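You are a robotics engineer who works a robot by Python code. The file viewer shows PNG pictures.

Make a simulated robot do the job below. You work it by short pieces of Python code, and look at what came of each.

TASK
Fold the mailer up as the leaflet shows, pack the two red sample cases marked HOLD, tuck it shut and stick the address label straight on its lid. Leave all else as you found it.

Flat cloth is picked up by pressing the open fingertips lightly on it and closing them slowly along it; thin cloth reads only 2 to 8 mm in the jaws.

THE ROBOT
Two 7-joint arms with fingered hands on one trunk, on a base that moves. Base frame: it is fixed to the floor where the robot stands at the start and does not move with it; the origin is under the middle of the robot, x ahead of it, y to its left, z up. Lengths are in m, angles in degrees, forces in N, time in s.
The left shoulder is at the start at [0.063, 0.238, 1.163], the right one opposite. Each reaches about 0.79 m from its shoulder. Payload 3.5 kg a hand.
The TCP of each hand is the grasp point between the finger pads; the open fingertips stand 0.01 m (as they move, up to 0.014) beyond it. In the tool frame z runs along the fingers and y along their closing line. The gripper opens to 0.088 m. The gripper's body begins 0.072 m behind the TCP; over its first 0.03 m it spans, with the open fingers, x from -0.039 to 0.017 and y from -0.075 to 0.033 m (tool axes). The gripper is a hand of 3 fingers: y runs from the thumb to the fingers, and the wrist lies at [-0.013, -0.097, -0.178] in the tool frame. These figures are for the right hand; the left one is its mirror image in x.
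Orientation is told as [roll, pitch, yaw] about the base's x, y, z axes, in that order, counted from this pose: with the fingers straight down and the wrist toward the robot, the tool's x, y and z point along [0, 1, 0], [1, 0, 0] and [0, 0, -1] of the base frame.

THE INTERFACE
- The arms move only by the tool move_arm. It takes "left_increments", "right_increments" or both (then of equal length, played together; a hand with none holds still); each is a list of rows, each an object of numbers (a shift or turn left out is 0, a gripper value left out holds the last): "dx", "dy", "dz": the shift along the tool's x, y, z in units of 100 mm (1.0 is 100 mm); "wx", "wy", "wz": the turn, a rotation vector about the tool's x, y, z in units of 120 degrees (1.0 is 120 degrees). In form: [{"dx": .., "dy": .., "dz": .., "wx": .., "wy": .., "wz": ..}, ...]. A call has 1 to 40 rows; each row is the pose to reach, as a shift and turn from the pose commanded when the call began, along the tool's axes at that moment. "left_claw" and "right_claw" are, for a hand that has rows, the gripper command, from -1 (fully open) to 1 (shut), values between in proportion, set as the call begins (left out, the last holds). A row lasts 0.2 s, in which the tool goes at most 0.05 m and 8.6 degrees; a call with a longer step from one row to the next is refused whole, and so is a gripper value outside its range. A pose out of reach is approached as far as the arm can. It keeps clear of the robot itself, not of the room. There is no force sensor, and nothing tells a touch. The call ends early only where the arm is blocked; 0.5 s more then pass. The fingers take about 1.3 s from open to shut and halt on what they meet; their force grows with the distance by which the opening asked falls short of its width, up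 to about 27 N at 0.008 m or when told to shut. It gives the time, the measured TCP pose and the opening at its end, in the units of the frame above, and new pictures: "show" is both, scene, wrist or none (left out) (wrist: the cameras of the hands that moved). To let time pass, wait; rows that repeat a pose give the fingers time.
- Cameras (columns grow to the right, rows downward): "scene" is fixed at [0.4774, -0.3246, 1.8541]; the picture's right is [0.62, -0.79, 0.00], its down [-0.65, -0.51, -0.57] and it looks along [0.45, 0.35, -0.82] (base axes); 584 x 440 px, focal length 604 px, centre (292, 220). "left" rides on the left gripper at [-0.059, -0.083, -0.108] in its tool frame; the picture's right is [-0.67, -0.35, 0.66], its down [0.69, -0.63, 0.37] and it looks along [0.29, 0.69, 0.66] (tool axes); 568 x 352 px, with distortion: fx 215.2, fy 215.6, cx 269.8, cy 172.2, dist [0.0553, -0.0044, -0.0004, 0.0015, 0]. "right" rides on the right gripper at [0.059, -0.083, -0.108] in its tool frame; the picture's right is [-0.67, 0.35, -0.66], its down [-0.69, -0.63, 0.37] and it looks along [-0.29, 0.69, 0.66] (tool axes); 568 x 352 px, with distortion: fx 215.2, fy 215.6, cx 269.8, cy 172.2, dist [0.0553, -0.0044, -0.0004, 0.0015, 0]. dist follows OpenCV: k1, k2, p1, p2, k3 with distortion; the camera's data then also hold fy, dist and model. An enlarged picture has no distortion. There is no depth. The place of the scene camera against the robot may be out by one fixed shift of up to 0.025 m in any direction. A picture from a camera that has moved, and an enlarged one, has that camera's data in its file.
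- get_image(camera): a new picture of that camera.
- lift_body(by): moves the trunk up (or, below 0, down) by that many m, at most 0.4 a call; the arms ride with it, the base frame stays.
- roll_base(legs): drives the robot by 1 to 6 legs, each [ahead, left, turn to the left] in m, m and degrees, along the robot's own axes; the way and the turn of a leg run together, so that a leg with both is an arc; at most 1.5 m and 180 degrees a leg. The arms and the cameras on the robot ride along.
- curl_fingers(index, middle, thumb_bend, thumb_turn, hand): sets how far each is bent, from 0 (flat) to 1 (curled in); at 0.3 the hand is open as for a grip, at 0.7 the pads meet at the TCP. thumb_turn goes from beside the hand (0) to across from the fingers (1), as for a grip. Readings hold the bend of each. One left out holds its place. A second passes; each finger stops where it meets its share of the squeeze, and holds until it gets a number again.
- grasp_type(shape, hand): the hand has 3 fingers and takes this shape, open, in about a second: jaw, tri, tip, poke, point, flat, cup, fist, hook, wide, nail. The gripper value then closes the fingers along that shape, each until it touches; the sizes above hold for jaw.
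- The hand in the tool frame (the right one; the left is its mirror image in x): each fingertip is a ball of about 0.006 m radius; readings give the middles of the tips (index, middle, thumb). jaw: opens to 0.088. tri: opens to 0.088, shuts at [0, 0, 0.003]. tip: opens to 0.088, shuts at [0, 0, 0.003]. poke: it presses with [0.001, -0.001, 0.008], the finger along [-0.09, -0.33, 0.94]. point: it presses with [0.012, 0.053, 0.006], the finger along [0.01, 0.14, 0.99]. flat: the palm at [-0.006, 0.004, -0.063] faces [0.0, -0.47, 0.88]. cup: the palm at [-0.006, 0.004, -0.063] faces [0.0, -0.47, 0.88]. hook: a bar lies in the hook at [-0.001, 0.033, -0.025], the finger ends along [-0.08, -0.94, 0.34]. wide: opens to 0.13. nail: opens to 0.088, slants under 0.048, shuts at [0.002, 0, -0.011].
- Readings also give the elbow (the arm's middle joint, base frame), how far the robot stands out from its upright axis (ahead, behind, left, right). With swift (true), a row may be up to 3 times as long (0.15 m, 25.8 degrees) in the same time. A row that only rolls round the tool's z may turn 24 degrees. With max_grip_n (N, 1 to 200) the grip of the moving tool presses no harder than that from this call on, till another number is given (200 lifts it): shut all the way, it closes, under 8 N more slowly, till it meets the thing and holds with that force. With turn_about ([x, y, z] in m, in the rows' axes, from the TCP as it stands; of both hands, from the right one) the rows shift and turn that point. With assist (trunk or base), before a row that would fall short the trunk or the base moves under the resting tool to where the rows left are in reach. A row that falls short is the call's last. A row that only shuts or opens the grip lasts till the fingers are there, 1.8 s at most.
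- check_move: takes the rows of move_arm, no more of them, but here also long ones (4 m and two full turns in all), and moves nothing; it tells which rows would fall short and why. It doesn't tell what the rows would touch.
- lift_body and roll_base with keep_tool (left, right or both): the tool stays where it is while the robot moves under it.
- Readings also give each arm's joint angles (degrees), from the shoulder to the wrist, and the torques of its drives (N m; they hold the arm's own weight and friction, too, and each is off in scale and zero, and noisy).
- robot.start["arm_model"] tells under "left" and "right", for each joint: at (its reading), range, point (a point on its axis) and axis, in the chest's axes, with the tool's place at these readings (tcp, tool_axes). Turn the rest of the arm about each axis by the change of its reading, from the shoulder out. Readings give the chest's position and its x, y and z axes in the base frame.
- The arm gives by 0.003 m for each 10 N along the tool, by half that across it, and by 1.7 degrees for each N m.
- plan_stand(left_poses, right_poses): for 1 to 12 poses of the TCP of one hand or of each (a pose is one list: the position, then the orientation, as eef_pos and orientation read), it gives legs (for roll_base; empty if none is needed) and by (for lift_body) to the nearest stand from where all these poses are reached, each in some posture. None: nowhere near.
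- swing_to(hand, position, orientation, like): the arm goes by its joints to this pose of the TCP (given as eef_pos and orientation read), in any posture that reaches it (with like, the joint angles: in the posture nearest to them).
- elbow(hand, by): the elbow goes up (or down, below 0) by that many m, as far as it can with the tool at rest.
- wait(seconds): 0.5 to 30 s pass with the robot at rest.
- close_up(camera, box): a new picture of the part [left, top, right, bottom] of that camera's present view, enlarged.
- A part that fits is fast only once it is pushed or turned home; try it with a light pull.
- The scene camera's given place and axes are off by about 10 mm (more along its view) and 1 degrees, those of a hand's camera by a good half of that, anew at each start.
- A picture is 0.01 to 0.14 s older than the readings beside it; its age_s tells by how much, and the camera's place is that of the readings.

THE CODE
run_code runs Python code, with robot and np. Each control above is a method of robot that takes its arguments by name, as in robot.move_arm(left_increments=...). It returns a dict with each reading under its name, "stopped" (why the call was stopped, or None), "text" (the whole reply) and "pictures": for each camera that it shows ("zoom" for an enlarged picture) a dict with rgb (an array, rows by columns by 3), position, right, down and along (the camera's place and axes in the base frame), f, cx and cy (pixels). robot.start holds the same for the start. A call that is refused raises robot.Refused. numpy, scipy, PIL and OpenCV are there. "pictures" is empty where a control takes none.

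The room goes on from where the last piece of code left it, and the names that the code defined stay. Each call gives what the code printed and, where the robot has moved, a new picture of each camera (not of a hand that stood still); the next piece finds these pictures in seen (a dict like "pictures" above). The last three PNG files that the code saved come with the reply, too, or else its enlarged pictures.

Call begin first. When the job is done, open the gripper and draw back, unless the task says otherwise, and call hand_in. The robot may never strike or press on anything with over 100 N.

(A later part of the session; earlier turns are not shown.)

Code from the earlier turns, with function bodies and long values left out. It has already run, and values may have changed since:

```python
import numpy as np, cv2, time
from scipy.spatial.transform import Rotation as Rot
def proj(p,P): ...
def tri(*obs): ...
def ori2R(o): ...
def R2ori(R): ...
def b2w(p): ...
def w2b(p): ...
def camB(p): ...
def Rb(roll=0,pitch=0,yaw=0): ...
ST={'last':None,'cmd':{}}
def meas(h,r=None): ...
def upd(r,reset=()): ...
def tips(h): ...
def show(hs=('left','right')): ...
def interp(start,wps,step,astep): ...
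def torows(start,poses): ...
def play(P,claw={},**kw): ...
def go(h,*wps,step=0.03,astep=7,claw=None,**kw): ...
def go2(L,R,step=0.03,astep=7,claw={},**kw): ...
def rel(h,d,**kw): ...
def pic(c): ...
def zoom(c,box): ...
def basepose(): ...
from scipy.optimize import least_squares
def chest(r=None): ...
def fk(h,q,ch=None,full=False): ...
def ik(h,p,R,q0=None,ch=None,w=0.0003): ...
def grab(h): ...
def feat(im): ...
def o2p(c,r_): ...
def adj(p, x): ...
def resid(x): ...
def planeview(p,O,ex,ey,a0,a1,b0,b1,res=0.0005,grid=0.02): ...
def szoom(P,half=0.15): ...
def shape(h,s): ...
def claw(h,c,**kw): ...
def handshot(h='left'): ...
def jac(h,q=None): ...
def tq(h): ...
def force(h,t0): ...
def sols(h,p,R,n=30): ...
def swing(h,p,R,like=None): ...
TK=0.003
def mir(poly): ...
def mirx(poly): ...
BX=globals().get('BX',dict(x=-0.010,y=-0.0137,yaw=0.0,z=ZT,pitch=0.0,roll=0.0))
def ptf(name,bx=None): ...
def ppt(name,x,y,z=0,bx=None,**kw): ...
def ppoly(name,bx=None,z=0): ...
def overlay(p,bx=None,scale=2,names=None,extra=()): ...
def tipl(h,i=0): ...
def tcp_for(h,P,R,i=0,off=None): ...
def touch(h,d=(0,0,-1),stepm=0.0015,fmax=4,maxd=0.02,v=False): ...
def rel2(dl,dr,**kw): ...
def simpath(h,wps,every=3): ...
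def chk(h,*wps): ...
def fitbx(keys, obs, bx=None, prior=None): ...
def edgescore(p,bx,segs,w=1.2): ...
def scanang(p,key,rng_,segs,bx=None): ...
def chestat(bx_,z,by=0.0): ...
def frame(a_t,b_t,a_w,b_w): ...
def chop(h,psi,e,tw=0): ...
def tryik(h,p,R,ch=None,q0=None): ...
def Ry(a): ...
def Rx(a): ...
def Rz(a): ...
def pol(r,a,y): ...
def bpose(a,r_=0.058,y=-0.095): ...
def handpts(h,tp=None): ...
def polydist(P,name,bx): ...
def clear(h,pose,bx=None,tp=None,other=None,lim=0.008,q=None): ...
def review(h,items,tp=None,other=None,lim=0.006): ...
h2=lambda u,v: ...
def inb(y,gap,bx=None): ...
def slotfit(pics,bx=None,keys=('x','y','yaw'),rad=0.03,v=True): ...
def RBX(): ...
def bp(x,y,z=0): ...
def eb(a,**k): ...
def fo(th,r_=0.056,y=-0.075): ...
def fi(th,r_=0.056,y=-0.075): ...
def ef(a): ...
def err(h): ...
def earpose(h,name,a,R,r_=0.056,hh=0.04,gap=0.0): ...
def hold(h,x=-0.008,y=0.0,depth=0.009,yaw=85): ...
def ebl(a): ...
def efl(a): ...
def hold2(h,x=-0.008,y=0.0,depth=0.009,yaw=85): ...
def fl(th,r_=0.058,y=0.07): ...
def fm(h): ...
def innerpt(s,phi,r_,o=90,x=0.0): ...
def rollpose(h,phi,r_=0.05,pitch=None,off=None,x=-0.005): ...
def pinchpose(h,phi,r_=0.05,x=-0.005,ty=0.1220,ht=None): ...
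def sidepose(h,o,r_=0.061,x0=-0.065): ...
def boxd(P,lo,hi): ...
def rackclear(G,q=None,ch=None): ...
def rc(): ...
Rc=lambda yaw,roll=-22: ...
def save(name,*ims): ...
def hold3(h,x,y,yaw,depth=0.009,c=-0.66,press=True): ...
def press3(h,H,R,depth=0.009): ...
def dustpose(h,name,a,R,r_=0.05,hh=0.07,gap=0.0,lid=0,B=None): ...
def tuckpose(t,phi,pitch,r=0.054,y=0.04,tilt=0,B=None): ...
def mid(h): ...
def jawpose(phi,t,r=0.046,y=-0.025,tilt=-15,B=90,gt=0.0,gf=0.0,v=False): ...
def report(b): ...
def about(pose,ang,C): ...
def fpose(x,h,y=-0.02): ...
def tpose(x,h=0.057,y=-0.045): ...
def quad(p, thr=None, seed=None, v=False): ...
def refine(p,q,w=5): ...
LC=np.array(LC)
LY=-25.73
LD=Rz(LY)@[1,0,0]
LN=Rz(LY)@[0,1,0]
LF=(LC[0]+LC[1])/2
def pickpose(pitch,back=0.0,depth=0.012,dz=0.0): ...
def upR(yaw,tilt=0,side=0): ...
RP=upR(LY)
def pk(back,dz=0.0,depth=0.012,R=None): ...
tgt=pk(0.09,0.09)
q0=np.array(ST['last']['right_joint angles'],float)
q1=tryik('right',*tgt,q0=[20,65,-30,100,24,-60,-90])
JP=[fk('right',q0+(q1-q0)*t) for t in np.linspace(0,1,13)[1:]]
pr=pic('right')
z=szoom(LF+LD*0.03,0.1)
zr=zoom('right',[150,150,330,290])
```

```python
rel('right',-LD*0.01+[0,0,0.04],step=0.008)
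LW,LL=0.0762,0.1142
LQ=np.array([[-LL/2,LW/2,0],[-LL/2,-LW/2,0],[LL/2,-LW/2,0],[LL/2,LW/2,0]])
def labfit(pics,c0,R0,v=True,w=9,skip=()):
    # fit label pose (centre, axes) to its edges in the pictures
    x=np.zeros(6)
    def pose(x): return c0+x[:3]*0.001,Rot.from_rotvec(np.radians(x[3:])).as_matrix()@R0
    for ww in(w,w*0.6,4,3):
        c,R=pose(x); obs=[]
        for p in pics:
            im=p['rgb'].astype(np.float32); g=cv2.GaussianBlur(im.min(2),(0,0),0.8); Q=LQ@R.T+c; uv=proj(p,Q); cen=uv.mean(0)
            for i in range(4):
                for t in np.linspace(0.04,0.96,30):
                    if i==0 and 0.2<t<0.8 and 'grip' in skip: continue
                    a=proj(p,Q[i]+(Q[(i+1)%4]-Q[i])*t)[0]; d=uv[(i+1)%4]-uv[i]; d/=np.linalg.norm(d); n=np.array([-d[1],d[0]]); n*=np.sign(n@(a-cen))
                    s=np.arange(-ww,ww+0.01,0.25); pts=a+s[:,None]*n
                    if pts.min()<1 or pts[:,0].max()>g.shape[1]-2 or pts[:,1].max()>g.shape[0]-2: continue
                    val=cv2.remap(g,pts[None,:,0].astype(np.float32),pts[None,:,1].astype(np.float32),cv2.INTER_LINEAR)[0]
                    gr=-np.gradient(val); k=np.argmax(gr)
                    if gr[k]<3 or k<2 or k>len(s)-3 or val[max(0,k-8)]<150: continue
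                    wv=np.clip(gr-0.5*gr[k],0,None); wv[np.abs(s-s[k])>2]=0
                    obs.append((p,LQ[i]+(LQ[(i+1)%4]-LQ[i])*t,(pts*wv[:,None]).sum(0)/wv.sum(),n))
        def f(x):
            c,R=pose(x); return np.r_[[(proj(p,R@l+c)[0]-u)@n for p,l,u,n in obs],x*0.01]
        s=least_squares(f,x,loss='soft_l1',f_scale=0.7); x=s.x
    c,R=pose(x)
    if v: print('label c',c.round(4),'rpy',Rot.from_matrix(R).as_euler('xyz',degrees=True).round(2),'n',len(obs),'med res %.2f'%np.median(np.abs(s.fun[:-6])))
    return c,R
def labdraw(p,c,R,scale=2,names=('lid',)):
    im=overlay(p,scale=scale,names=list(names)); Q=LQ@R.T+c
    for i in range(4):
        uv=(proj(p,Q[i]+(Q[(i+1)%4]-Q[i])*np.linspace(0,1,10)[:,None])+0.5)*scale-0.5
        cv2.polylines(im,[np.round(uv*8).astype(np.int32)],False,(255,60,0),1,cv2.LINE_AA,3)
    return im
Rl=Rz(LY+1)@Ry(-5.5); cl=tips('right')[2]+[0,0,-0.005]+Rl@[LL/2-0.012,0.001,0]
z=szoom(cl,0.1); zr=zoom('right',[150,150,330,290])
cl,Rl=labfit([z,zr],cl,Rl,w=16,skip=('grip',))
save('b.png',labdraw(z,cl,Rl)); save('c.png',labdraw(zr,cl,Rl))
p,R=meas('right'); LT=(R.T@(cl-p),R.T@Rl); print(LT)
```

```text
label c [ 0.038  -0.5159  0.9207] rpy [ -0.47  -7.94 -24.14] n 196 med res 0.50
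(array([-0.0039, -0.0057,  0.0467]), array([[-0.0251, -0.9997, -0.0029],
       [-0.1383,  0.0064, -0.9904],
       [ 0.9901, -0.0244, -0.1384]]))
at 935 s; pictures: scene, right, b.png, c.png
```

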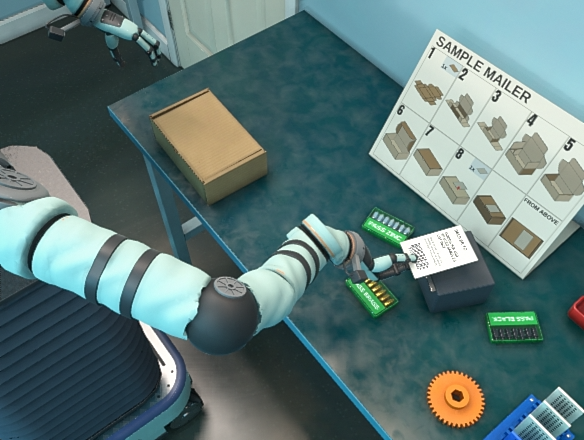

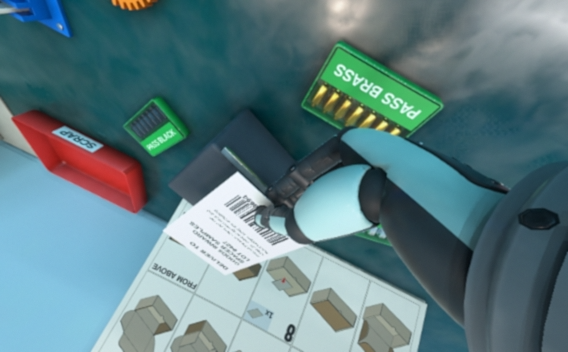

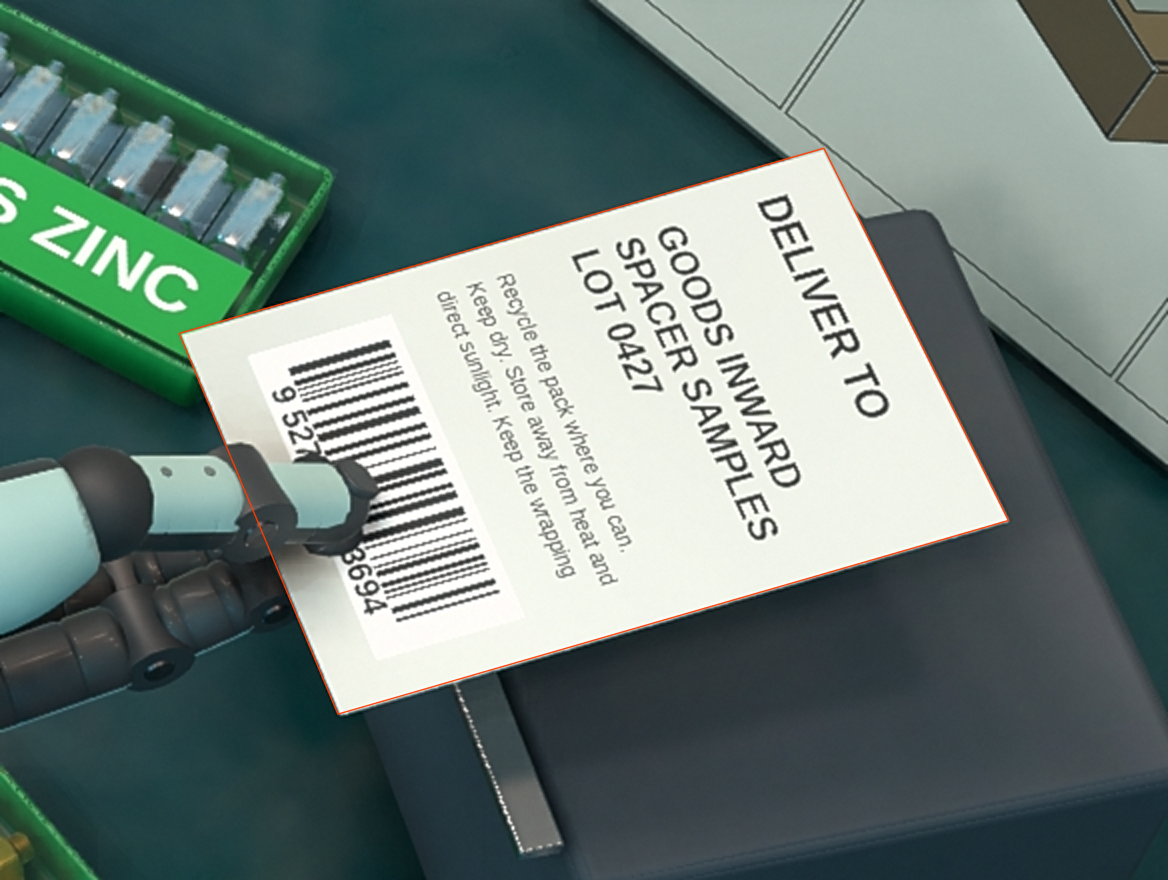

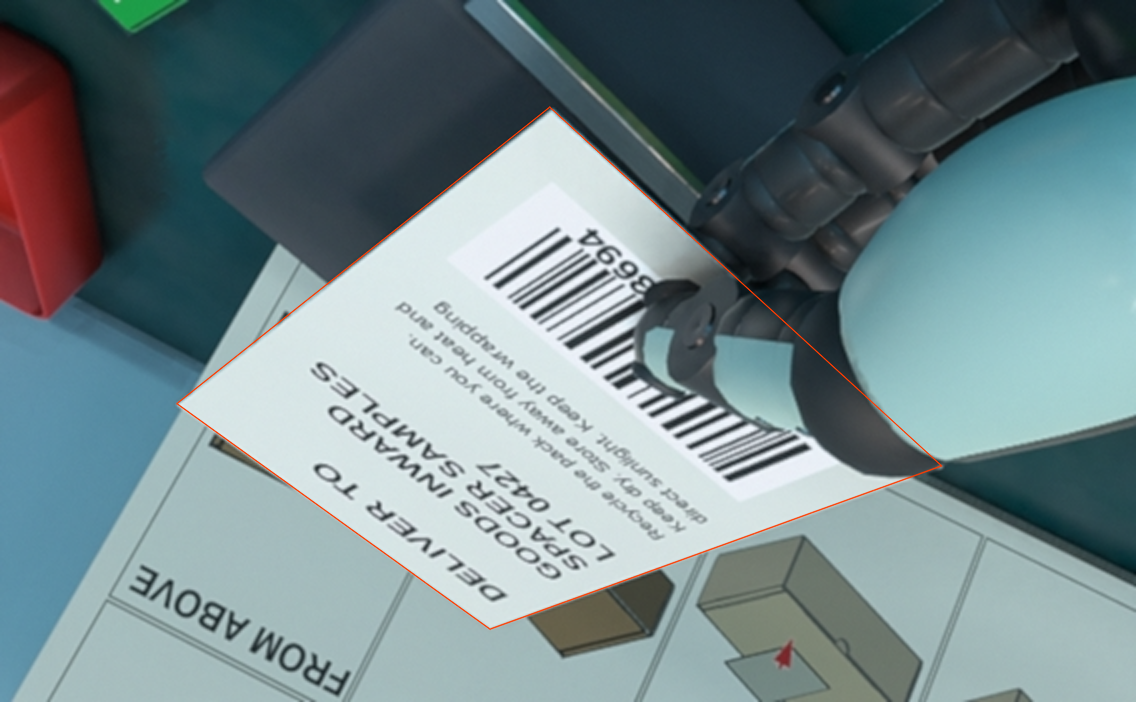

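```python
def labpose(tilt,gap,dx=0.0,dy=0.0,dyaw=0.0):
    # tool pose that puts the label's far edge 'gap' above the lid, near end raised by 'tilt'
    Rl=Rz(BX['yaw']+dyaw)@Ry(tilt); E=bp(0.058+dx,dy,LIDH+gap); c=E-Rl@[LL/2,0,0]
    R=Rl@LT[1].T; return (c-R@LT[0],R)
LIDH=0.0725
p,R=ST['cmd']['right']
wps=[(p+[-0.05,0.02,0.05],R),(np.array([-0.10,-0.25,0.97]),upR(-12,10)),labpose(14,0.05),labpose(14,0.0)]
review('right',[(w,) for w in interp(ST['cmd']['right'],wps,0.08,20)],lim=0.012)
print(chk('right',*wps)[:300]); print(ST['last'].keys())
print(ST['last']['text'][-900:])
```

```text
[53, 85, -78, 108, 32, -61, -61]  {}
 [55, 82, -78, 118, 39, -72, -59]  {}
 [58, 76, -78, 125, 46, -83, -57]  {}
 [62, 67, -78, 129, 54, -94, -52]  {}
 [66, 56, -79, 128, 63, -105, -45]  {}
 [70, 44, -81, 125, 70, -113, -39]  {}
 [73, 33, -81, 119, 77, -117, -35]  {}
 [76, 22, -81, 110, 81, -118, -34]  {}
 [71, 20, -85, 105, 72, -112, -37]  {'index>F': 7, 'middle>F': 7, 'index>lid': 9, 'indextip>lid': 9, 'middle>lid': 8, 'middletip>lid': 9, 'index>tuck': 10, 'middle>tuck': 10}
every row is in reach
right fingertips at the last pose, as now bent (base frame): [[1.027, 0.381, 0.896], [1.03, 0.393, 0.895], [1.03, 0.385, 0.903]]
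dict_keys(['stopped', 'text', 'time', 'left_eef_pos', 'left_orientation', 'left_grip_width', 'left_shape', 'left_bend', 'left_fingertips', 'left_joint angles', 'left_joint torques', 'left_elbow', 'right_eef_pos', 'right_orientation', 'right_grip_width', 'right_shape', 'right_bend', 'right_fingertips', 'right_joint angles', 'right_joint torques', 'right_elbow', "right joints allow a turn about the tool's z of", 'trunk travel left (down, up)', 'robot x, y, heading', 'stands out', 'chest position', 'chest axes', 'pictures'])
0.6, 81.3, -102.7, 131.7, 48.6, -28.6, 64.3]
left_joint torques: [11.13, 1.68, 5.86, 0.3, -0.16, 0.19, 0.03]
left_elbow: [0.9395, 0.8942, 1.288]
right_eef_pos: [1.0436, -0.145, 0.9151]
right_orientation: [85.6, 89.9, -134.0]
right_grip_width: 0.0
right_shape: jaw
right_bend: [0.71, 0.71, 0.71, 1.0]
right_fingertips: [[0.0041, 0.0028, 0.0026], [-0.0081, 0.0033, 0.0036], [-0.0004, -0.0046, 0.0019]]
right_joint angles: [52.5, 74.9, -78.8, 90.1, 27.7, -50.9, -64.9]
right_joint torques: [7.45, 8.76, 6.3, -0.14, -0.59, -0.14, 0.05]
right_elbow: [0.6759, -0.0503, 1.1728]
right joints allow a turn about the tool's z of: [360.0, -220.0]
trunk travel left (down, up): [-0.288, 0.166]
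robot x, y, heading: [0.6059, 0.4818, -14.1]
stands out: [0.592, 0.265, 0.556, 0.566]
chest position: [0.6032, 0.4807, 1.2122]
chest axes: [[0.9664, -0.245, -0.0776], [0.2457, 0.9693, 0.0004], [0.0751, -0.0195, 0.997]]
at 935 s; pictures: scene
```

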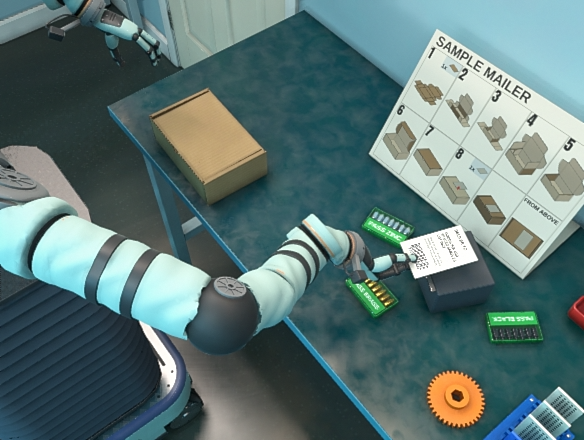

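```python
claw('right',1,max_grip_n=8); print(ST['last']['right_fingertips'])
def labnow(w=8,v=True):
    global LT
    p,R=meas('right'); c=p+R@LT[0]; Rl=R@LT[1]
    z=szoom(c,0.1); zr=zoom('right',[150,150,330,290])
    c,Rl=labfit([z,zr],c,Rl,w=w,skip=('grip',),v=v); LT=(R.T@(c-p),R.T@Rl)
    print('in hand',LT[0].round(4),Rot.from_matrix(upR(0)@LT[1]).as_euler('xyz',degrees=True).round(2))
    return z,zr,c,Rl
z,zr,cl,Rl=labnow()
go('left',(np.array([-0.07,0.20,0.98]),Rb(0,-15,-75))); shape('left','point')
p,R=ST['cmd']['right']
wps=[(p+[-0.05,0.02,0.05],R),(np.array([-0.10,-0.25,0.97]),upR(-12,10)),labpose(14,0.05)]
go('right',*wps,step=0.02,astep=5); show()
z,zr,cl,Rl=labnow(w=14)
save('b.png',labdraw(z,cl,Rl)); save('c.png',labdraw(zr,cl,Rl))
```

```text
[[0.0058, 0.0033, 0.0034], [-0.0089, 0.0044, 0.0024], [0.0012, -0.0031, 0.002]]
label c [ 0.0377 -0.5173  0.9206] rpy [  2.51  -7.54 -25.01] n 197 med res 0.50
in hand [-0.0021 -0.0054  0.0466] [ 2.61 -7.53  0.48]
left p [-0.0701  0.1995  0.9773] ori [ -0.2 -15.1 -75.2] err mm [-0.1 -0.5 -2.7] deg 0.3 w 0.0 q [110.9, 59.0, -143.1, 90.6, 22.7, 44.4, 43.8] elb [-0.291  0.393  1.329]
right p [-0.1506  0.0135  0.9504] ori [   7.2   68.1 -175.4] err mm [ 0.6  0.7 -0.1] deg 0.2 w 0.0 q [75.9, 20.8, -80.8, 110.4, 83.0, -121.3, -34.0] elb [-0.239 -0.246  1.134]
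label c [-0.1073  0.0115  0.939 ] rpy [-0.89 16.54 -3.25] n 150 med res 0.51
in hand [-0.0001 -0.0055  0.0445] [ 2.05 -5.17 -0.36]
at 946 s; pictures: scene, right, left, b.png, c.png
```

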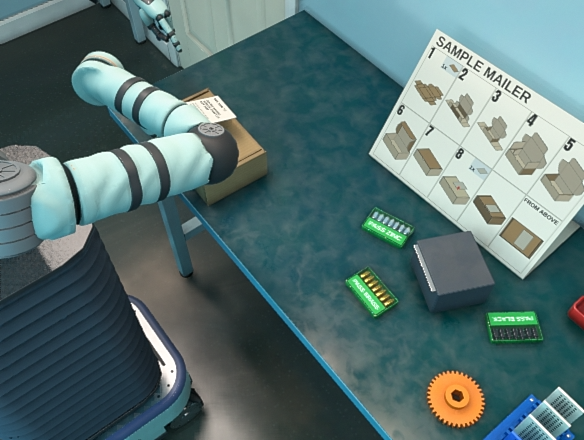

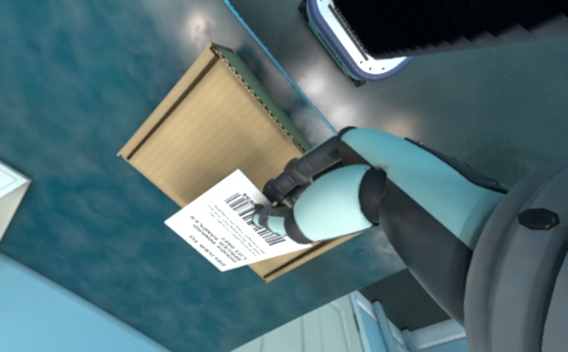

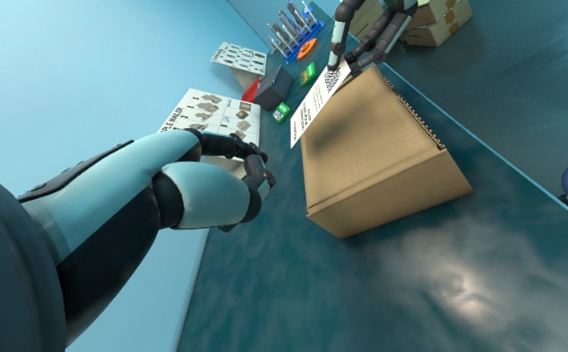

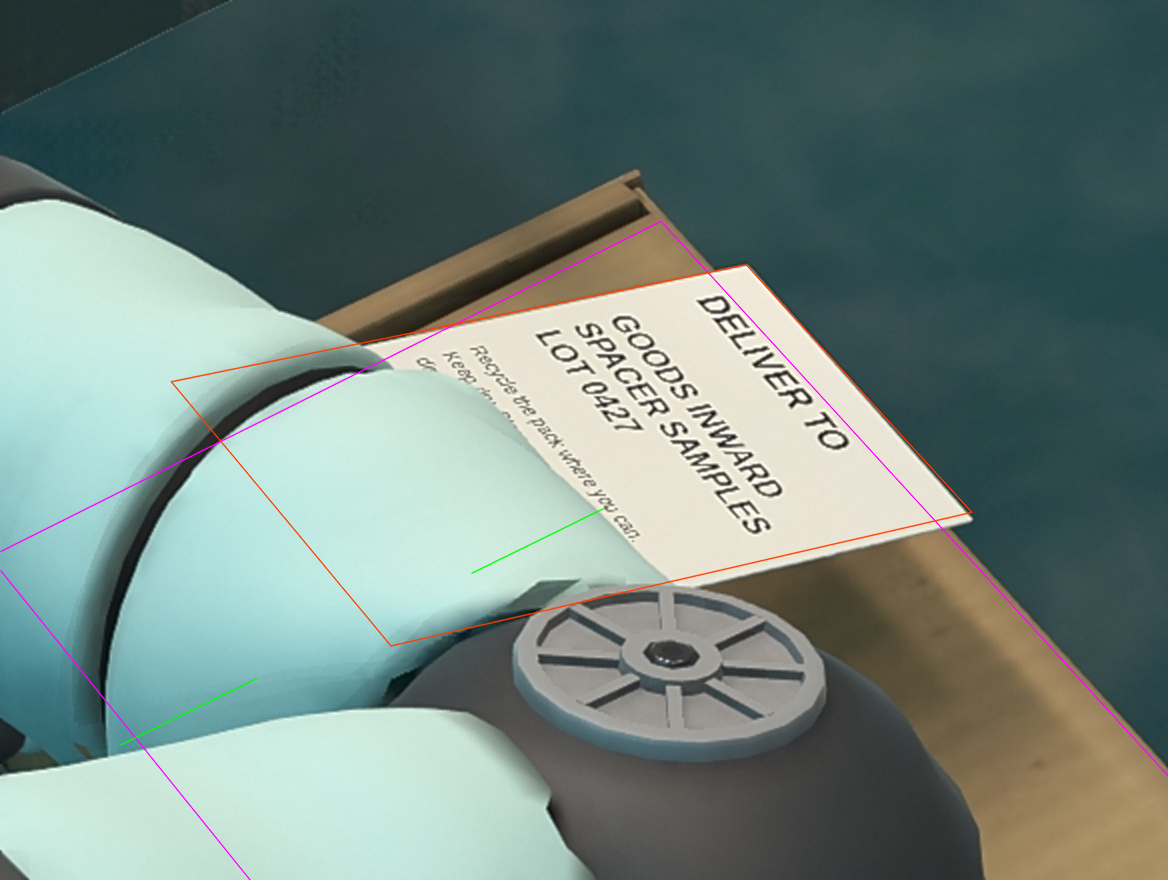

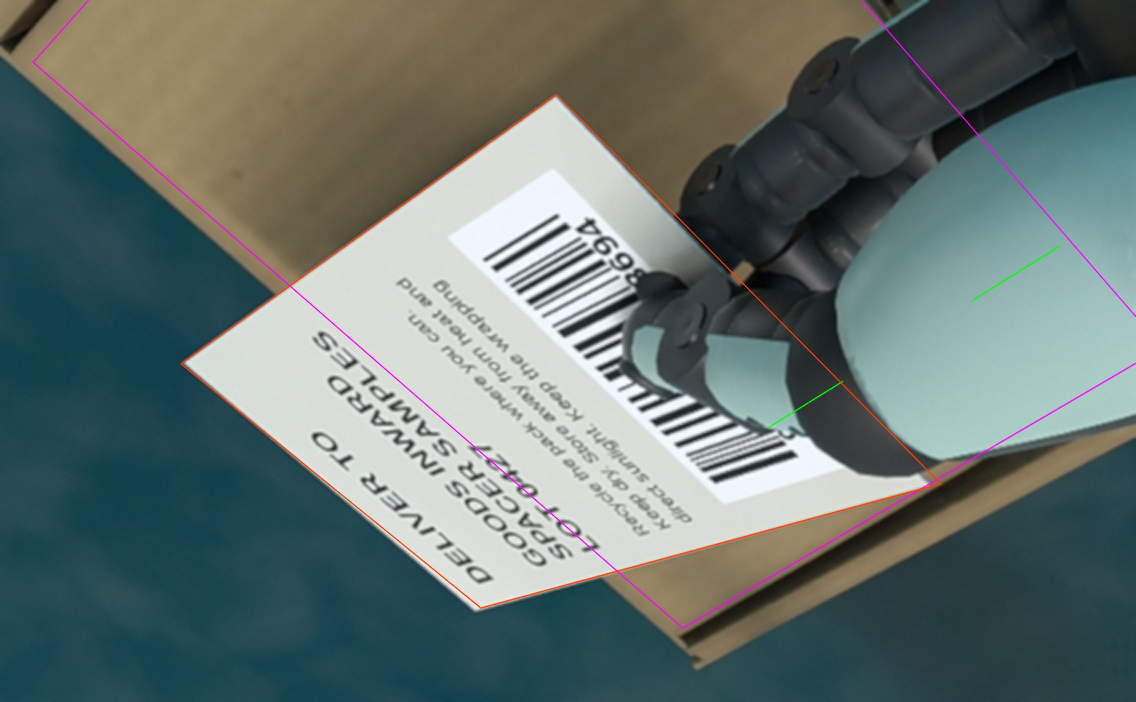

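```python
def boxdraw(p,c=None,R=None,scale=2,bx=None):
    bx=bx or BX
    im=cv2.resize(np.ascontiguousarray(p['rgb']),None,fx=scale,fy=scale,interpolation=cv2.INTER_CUBIC)
    def pl_(Q,col):
        for i in range(len(Q)):
            uv=(proj(p,Q[i]+(Q[(i+1)%len(Q)]-Q[i])*np.linspace(0,1,10)[:,None])+0.5)*scale-0.5
            cv2.polylines(im,[np.round(uv*8).astype(np.int32)],False,col,1,cv2.LINE_AA,3)
    for n in('lid','sL','sR'): pl_(ppoly(n,bx,z=-TK),(255,0,255))
    if c is not None: pl_(LQ@R.T+c,(255,60,0))
    return im
zR=zoom('right',[100,25,390,300]); zL=zoom('left',[270,45,490,250])
save('a.png',boxdraw(zR,cl,Rl)); save('b.png',boxdraw(zL,cl,Rl))
```

```text
at 946 s; pictures: a.png, b.png
```

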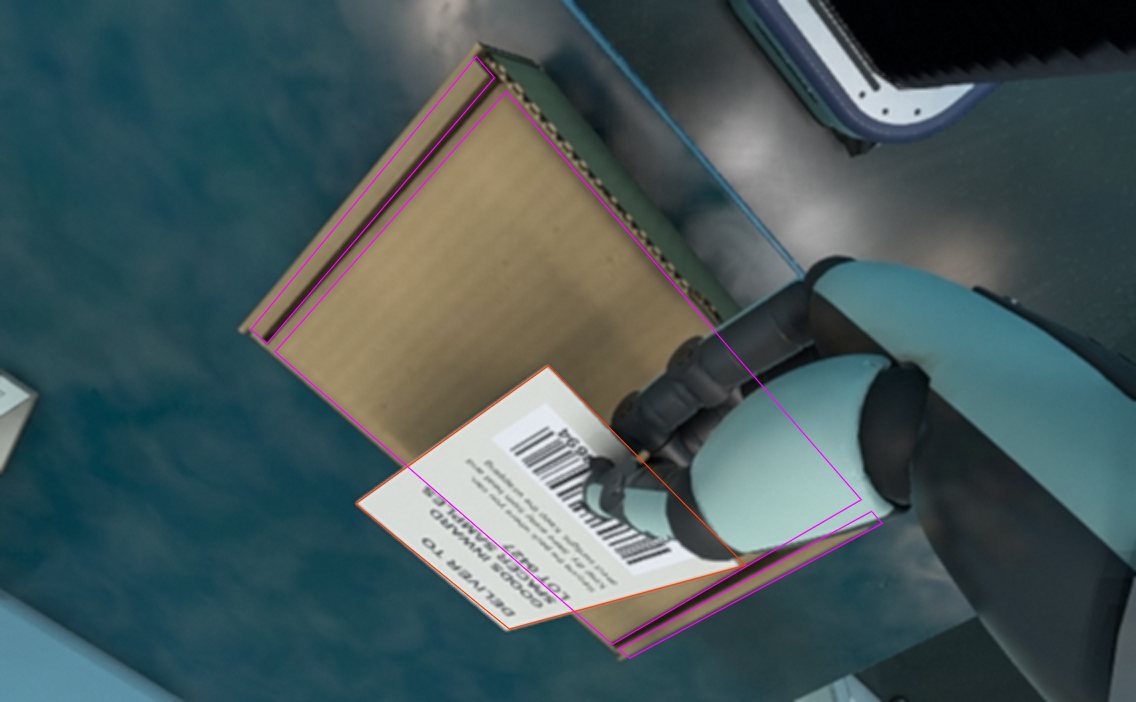

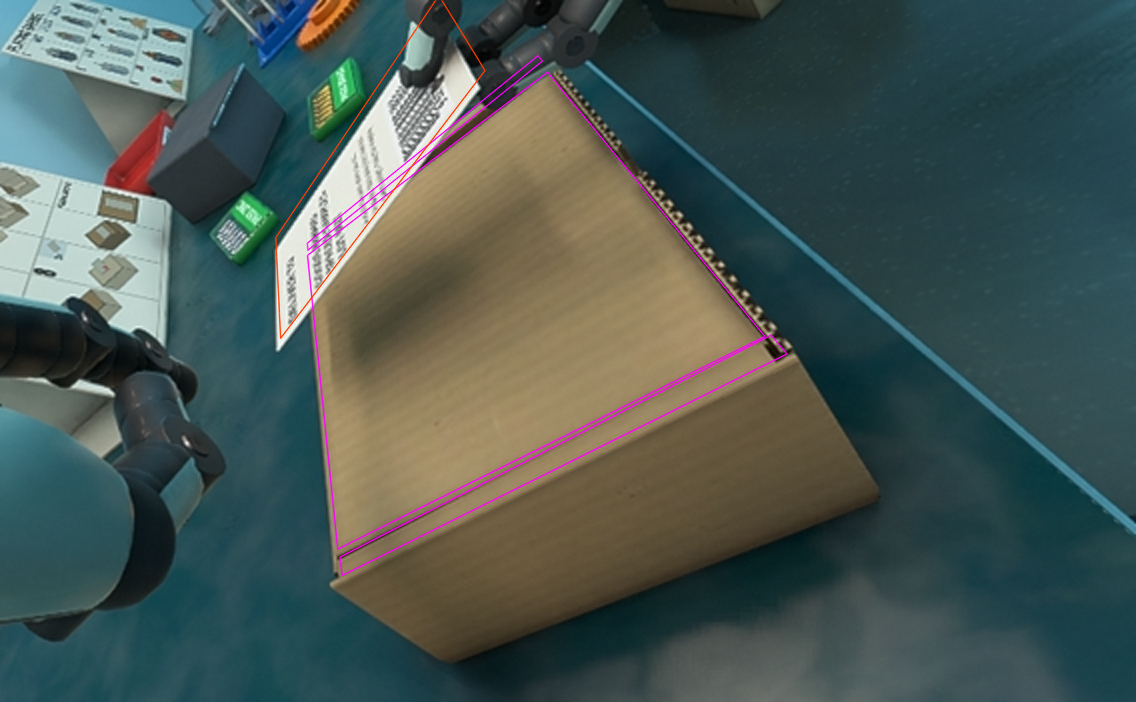

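```python
for nm,a,b_ in(('far left',(277,350),(507,631)),('far right',(275,243),(357,502)),('near left',(482,88),(743,565))):
    X,res=tri((zL,*h2(*a)),(zR,*h2(*b_))); print(nm,(RBX().T@(X-bp(0,0,0))).round(4),np.round(res,4))
def lzoom(cam,P,m=12):
    p=pic(cam); uv=proj(p,P); a=uv.min(0)-m; b_=uv.max(0)+m; W,H=p['rgb'].shape[1],p['rgb'].shape[0]
    return zoom(cam,[max(0,a[0]),max(0,a[1]),min(W,b_[0]),min(H,b_[1])])
def labnow(w=8,cams=('scene','right','left')):
    global LT
    p,R=meas('right'); c=p+R@LT[0]; Rl=R@LT[1]; Q=LQ@Rl.T+c
    P={k:(szoom(c,0.1) if k=='scene' else lzoom(k,Q)) for k in cams}
    c,Rl=labfit(list(P.values()),c,Rl,w=w,skip=('grip',)); LT=(R.T@(c-p),R.T@Rl)
    print('corners in box frame',((LQ@Rl.T+c-bp(0,0,0))@RBX()).round(4).tolist(),'rpy',Rot.from_matrix(RBX().T@Rl).as_euler('xyz',degrees=True).round(2))
    return P,c,Rl
P,cl,Rl=labnow(w=16)
save('a.png',boxdraw(P['left'],cl,Rl)); save('b.png',boxdraw(P['right'],cl,Rl)); save('c.png',boxdraw(P['scene'],cl,Rl))
RPIN=RBX()@Rb(0,-15,-75)
def pinpose(x,y,h,R=None): R=RPIN if R is None else R; return (tcp_for('left',bp(x,y,h),R),R)
review('left',[(pinpose(0.05,0,0.11),),(pinpose(0.05,0,0.081),),(pinpose(-0.05,0.03,0.081),),(pinpose(-0.05,-0.03,0.081),)],other=labpose(14,0),lim=0.02)
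print(chk('left',pinpose(0.05,0.08,0.12),pinpose(0.05,0,0.11),pinpose(0.05,0,0.081))[:200])
```

```text
far left [0.0604 0.038  0.1178] [0.0002 0.0002]
far right [ 0.0573 -0.0398  0.1191] [0.0003 0.0003]
near left [-0.0506  0.0401  0.1496] [0.0006 0.0006]
label c [-0.1039  0.0122  0.9357] rpy [ 0.64 15.91 -3.37] n 224 med res 0.53
corners in box frame [[-0.0496, 0.0387, 0.1497], [-0.0511, -0.0375, 0.1489], [0.0587, -0.0394, 0.1176], [0.0602, 0.0368, 0.1184]] rpy [ 0.64 15.91 -0.97]
 [98, 39, -130, 80, 34, 31, 44]  {}
 [94, 37, -129, 76, 34, 31, 42]  {'indextip>B': 18, 'index>lid': 19, 'indextip>lid': 3, 'thumb>lid': 15, 'thumbtip>lid': 15}
 [86, 55, -118, 104, 38, 12, 32]  {'indextip>F': 18, 'thumb>F': 16, 'thumbtip>F': 16, 'indextip>lid': 5, 'thumb>lid': 17, 'thumbtip>lid': 17, 'indextip>tuck': 18, 'thumb>tuck': 19, 'thumbtip>tuck': 19, 'index>otherhand': 2, 'indextip>otherhand': 1}
 [83, 48, -110, 103, 42, 2, 35]  {'indextip>F': 18, 'thumb>F': 16, 'thumbtip>F': 16, 'indextip>lid': 5, 'thumb>lid': 17, 'thumbtip>lid': 17, 'indextip>tuck': 18, 'thumb>tuck': 19, 'thumbtip>tuck': 19, 'index>otherhand': -17, 'indextip>otherhand': -2, 'middle>otherhand': -11, 'middletip>otherhand': -6, 'thumb>otherhand': -8, 'thumbtip>otherhand': -13, 'palm>otherhand': -2}
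every row is in reach
left fingertips at the last pose, as now bent (base frame): [[1.115, 0.362, 0.881], [1.137, 0.43, 0.912], [1.113, 0.393, 0.897]]
at 946 s; pictures: scene, a.png, b.png, c.png
```

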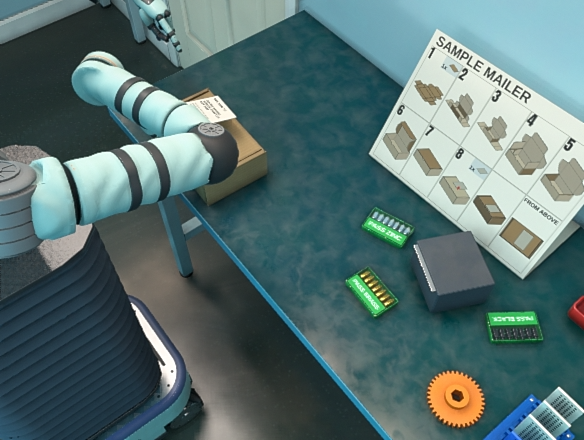

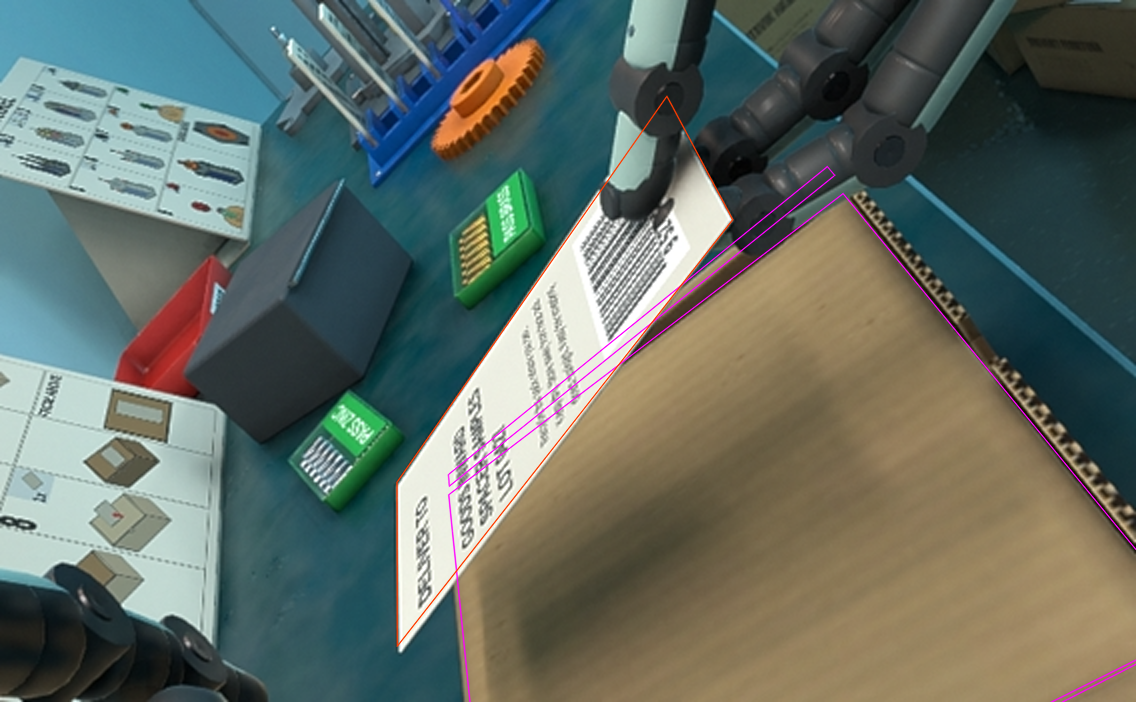

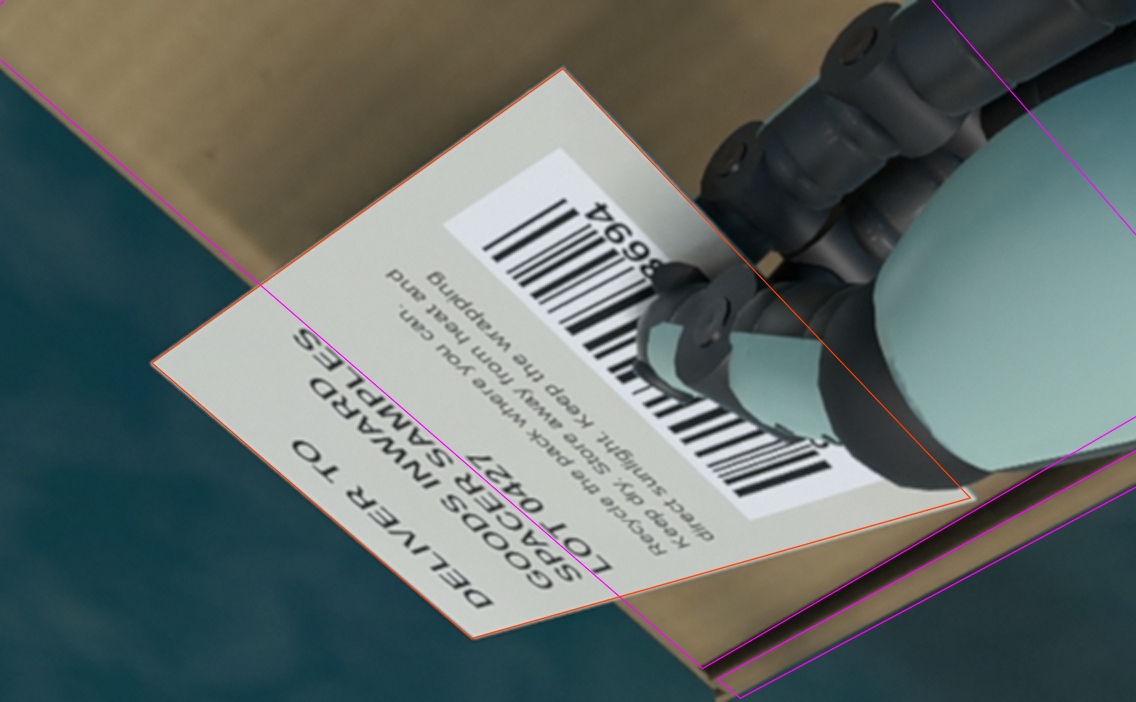

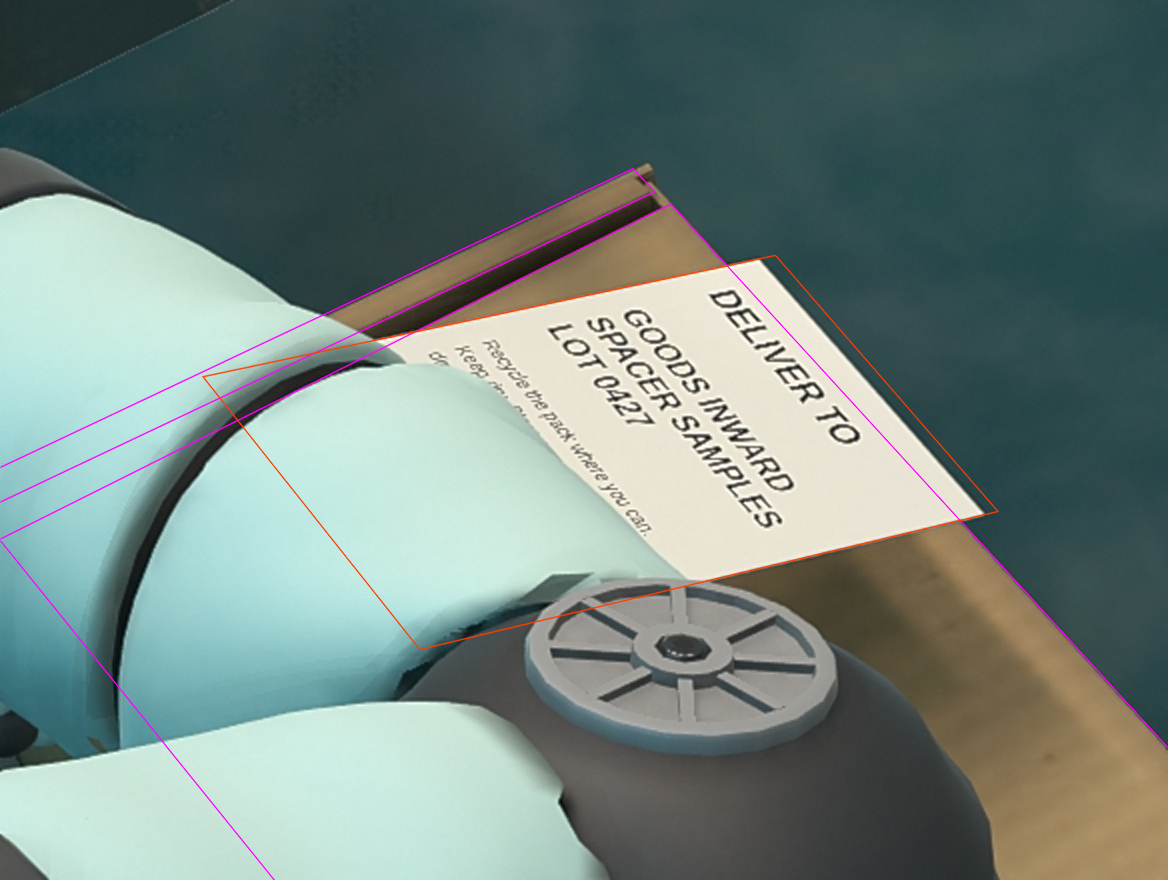

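```python
review('right',[(labpose(15,0.006),),(labpose(15,0.0),)],lim=0.012)
go('right',labpose(15,0.025),labpose(15,0.006),step=0.008,astep=3); show(('right',))
P,cl,Rl=labnow(w=8)
save('a.png',boxdraw(P['left'],cl,Rl)); save('b.png',boxdraw(zoom('right',[100,25,390,300]),cl,Rl)); save('c.png',boxdraw(P['scene'],cl,Rl))
```

```text
[72, 20, -85, 107, 73, -116, -38]  {}
 [71, 19, -85, 106, 72, -115, -39]  {'index>F': 9, 'middle>F': 8, 'index>lid': 11, 'indextip>lid': 11, 'middle>lid': 10, 'middletip>lid': 11, 'middle>tuck': 12}
right p [-0.152   0.0121  0.9086] ori [   9.3   68.6 -172.2] err mm [ 0.5 -1.  -0.7] deg 0.3 w 0.0 q [71.5, 19.5, -84.4, 107.3, 74.0, -116.4, -38.0] elb [-0.246 -0.247  1.106]
label c [-0.105   0.0128  0.8936] rpy [-0.51 15.68 -1.95] n 173 med res 0.44
corners in box frame [[-0.052, 0.0379, 0.1067], [-0.0512, -0.0383, 0.1074], [0.0588, -0.0374, 0.0765], [0.058, 0.0388, 0.0759]] rpy [-0.51 15.68  0.44]
at 948 s; pictures: scene, right, a.png, b.png, c.png
```

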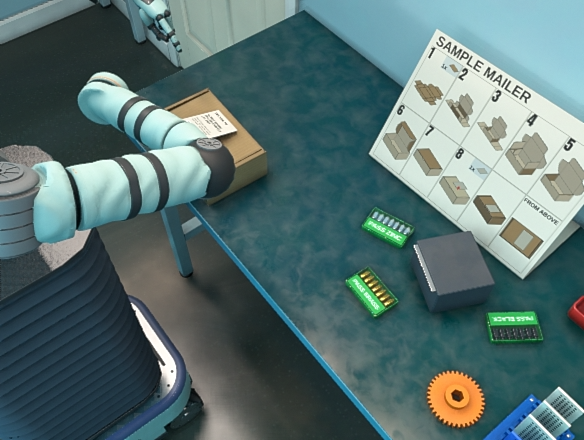

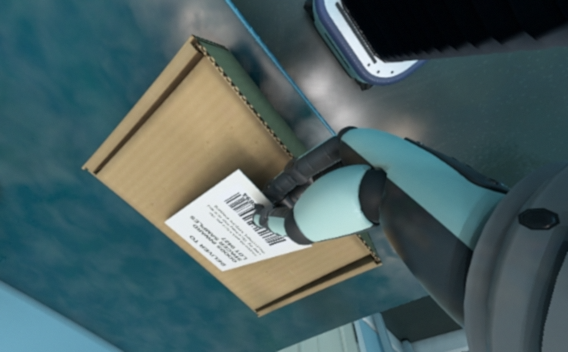

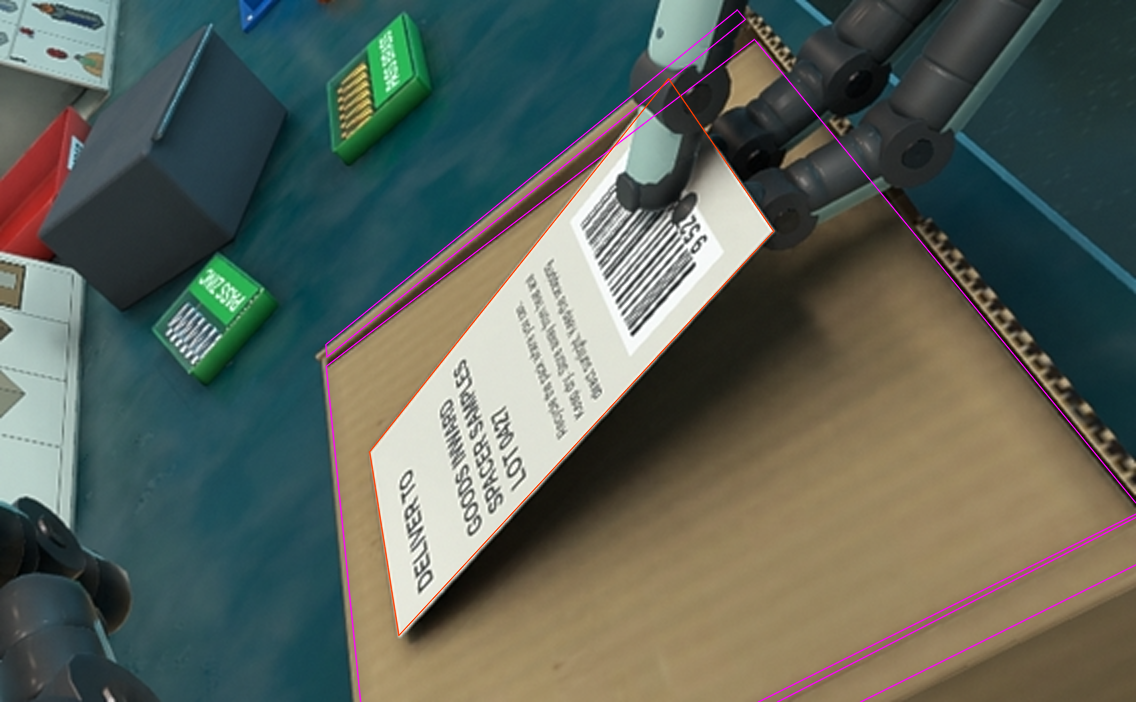

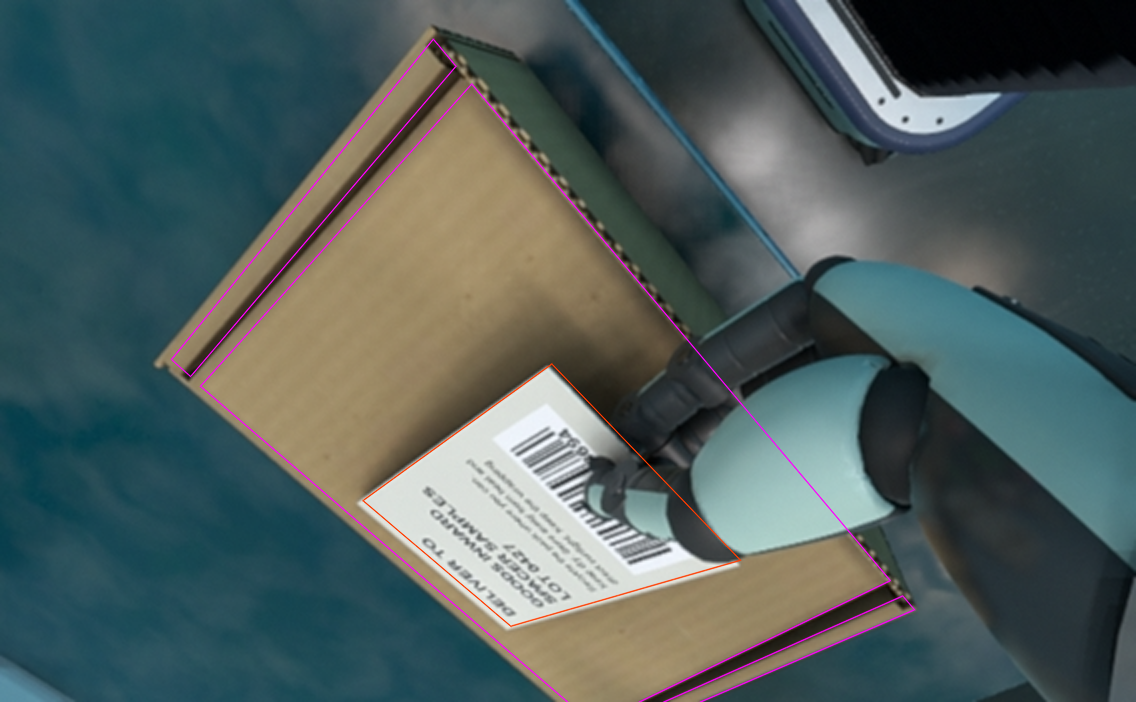

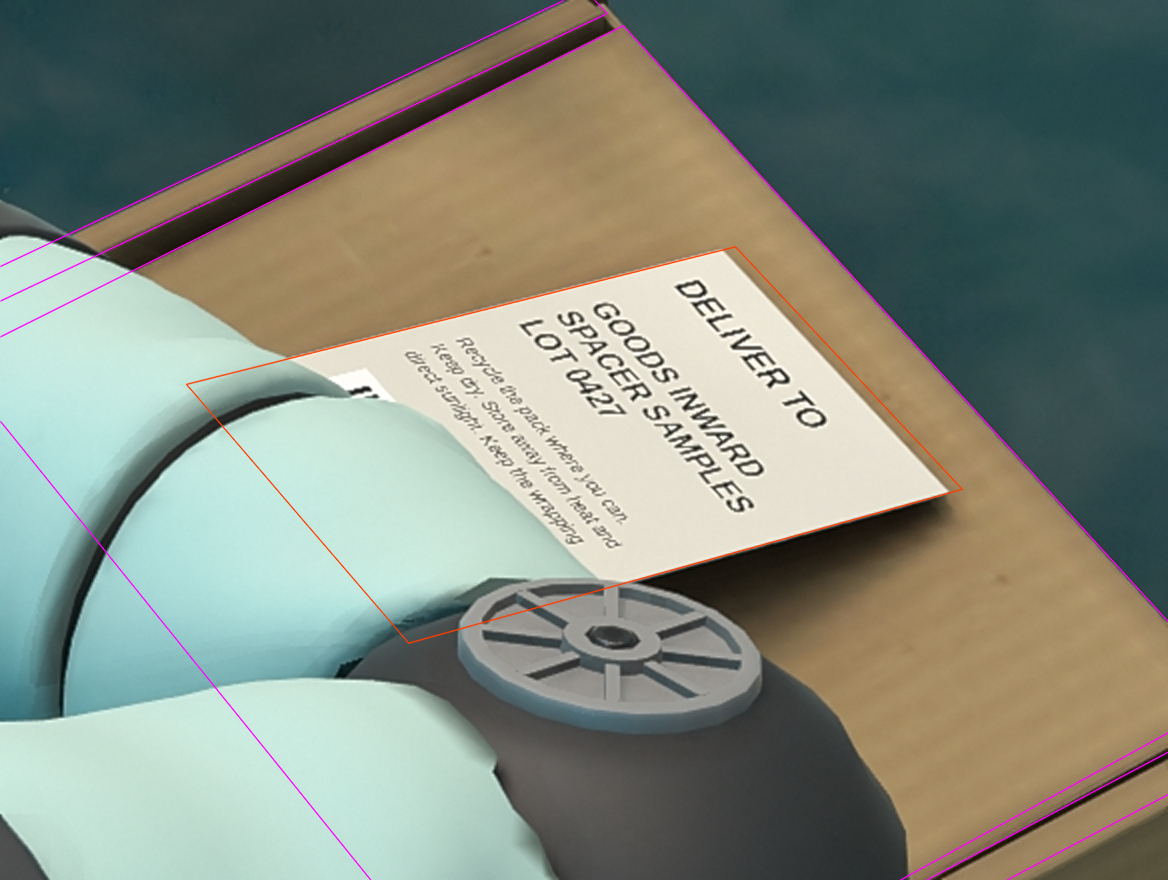

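```python
go('left',pinpose(0.05,0.08,0.125),pinpose(0.05,0.0,0.105),step=0.02); show(('left',))
print((tips('left')-bp(0,0,0))@RBX())
go('right',labpose(15,0.002,dx=0.0005,dyaw=0.15),labpose(14.5,-0.0008,dx=0.0005,dyaw=0.15),step=0.0015); show(('right',))
P,cl,Rl=labnow(w=8)
save('a.png',boxdraw(P['left'],cl,Rl)); save('b.png',boxdraw(P['right'],cl,Rl)); save('c.png',boxdraw(P['scene'],cl,Rl))
```

```text
left p [-0.0598  0.0622  0.8923] ori [ -0.5 -15.1 -77.1] err mm [-1.7 -0.1 -1.2] deg 0.5 w 0.0 q [94.9, 42.3, -123.6, 81.9, 23.2, 27.2, 52.7] elb [-0.236  0.332  1.244]
[[ 0.0485 -0.0001  0.104 ]
 [ 0.0502  0.0712  0.135 ]
 [ 0.0371  0.0292  0.1188]]
right p [-0.1516  0.0115  0.9023] ori [   8.4   69.6 -173.5] err mm [ 1.  -0.4  0.3] deg 0.2 w 0.0 q [70.3, 19.2, -84.2, 107.2, 72.2, -117.3, -37.3] elb [-0.252 -0.248  1.091]
label c [-0.1036  0.0126  0.8878] rpy [-0.13 13.54 -2.46] n 194 med res 0.41
corners in box frame [[-0.0507, 0.0382, 0.0991], [-0.0508, -0.038, 0.0993], [0.0603, -0.0381, 0.0725], [0.0603, 0.0381, 0.0724]] rpy [-0.13 13.54 -0.06]
at 952 s; pictures: scene, right, left, a.png, b.png, c.png
```

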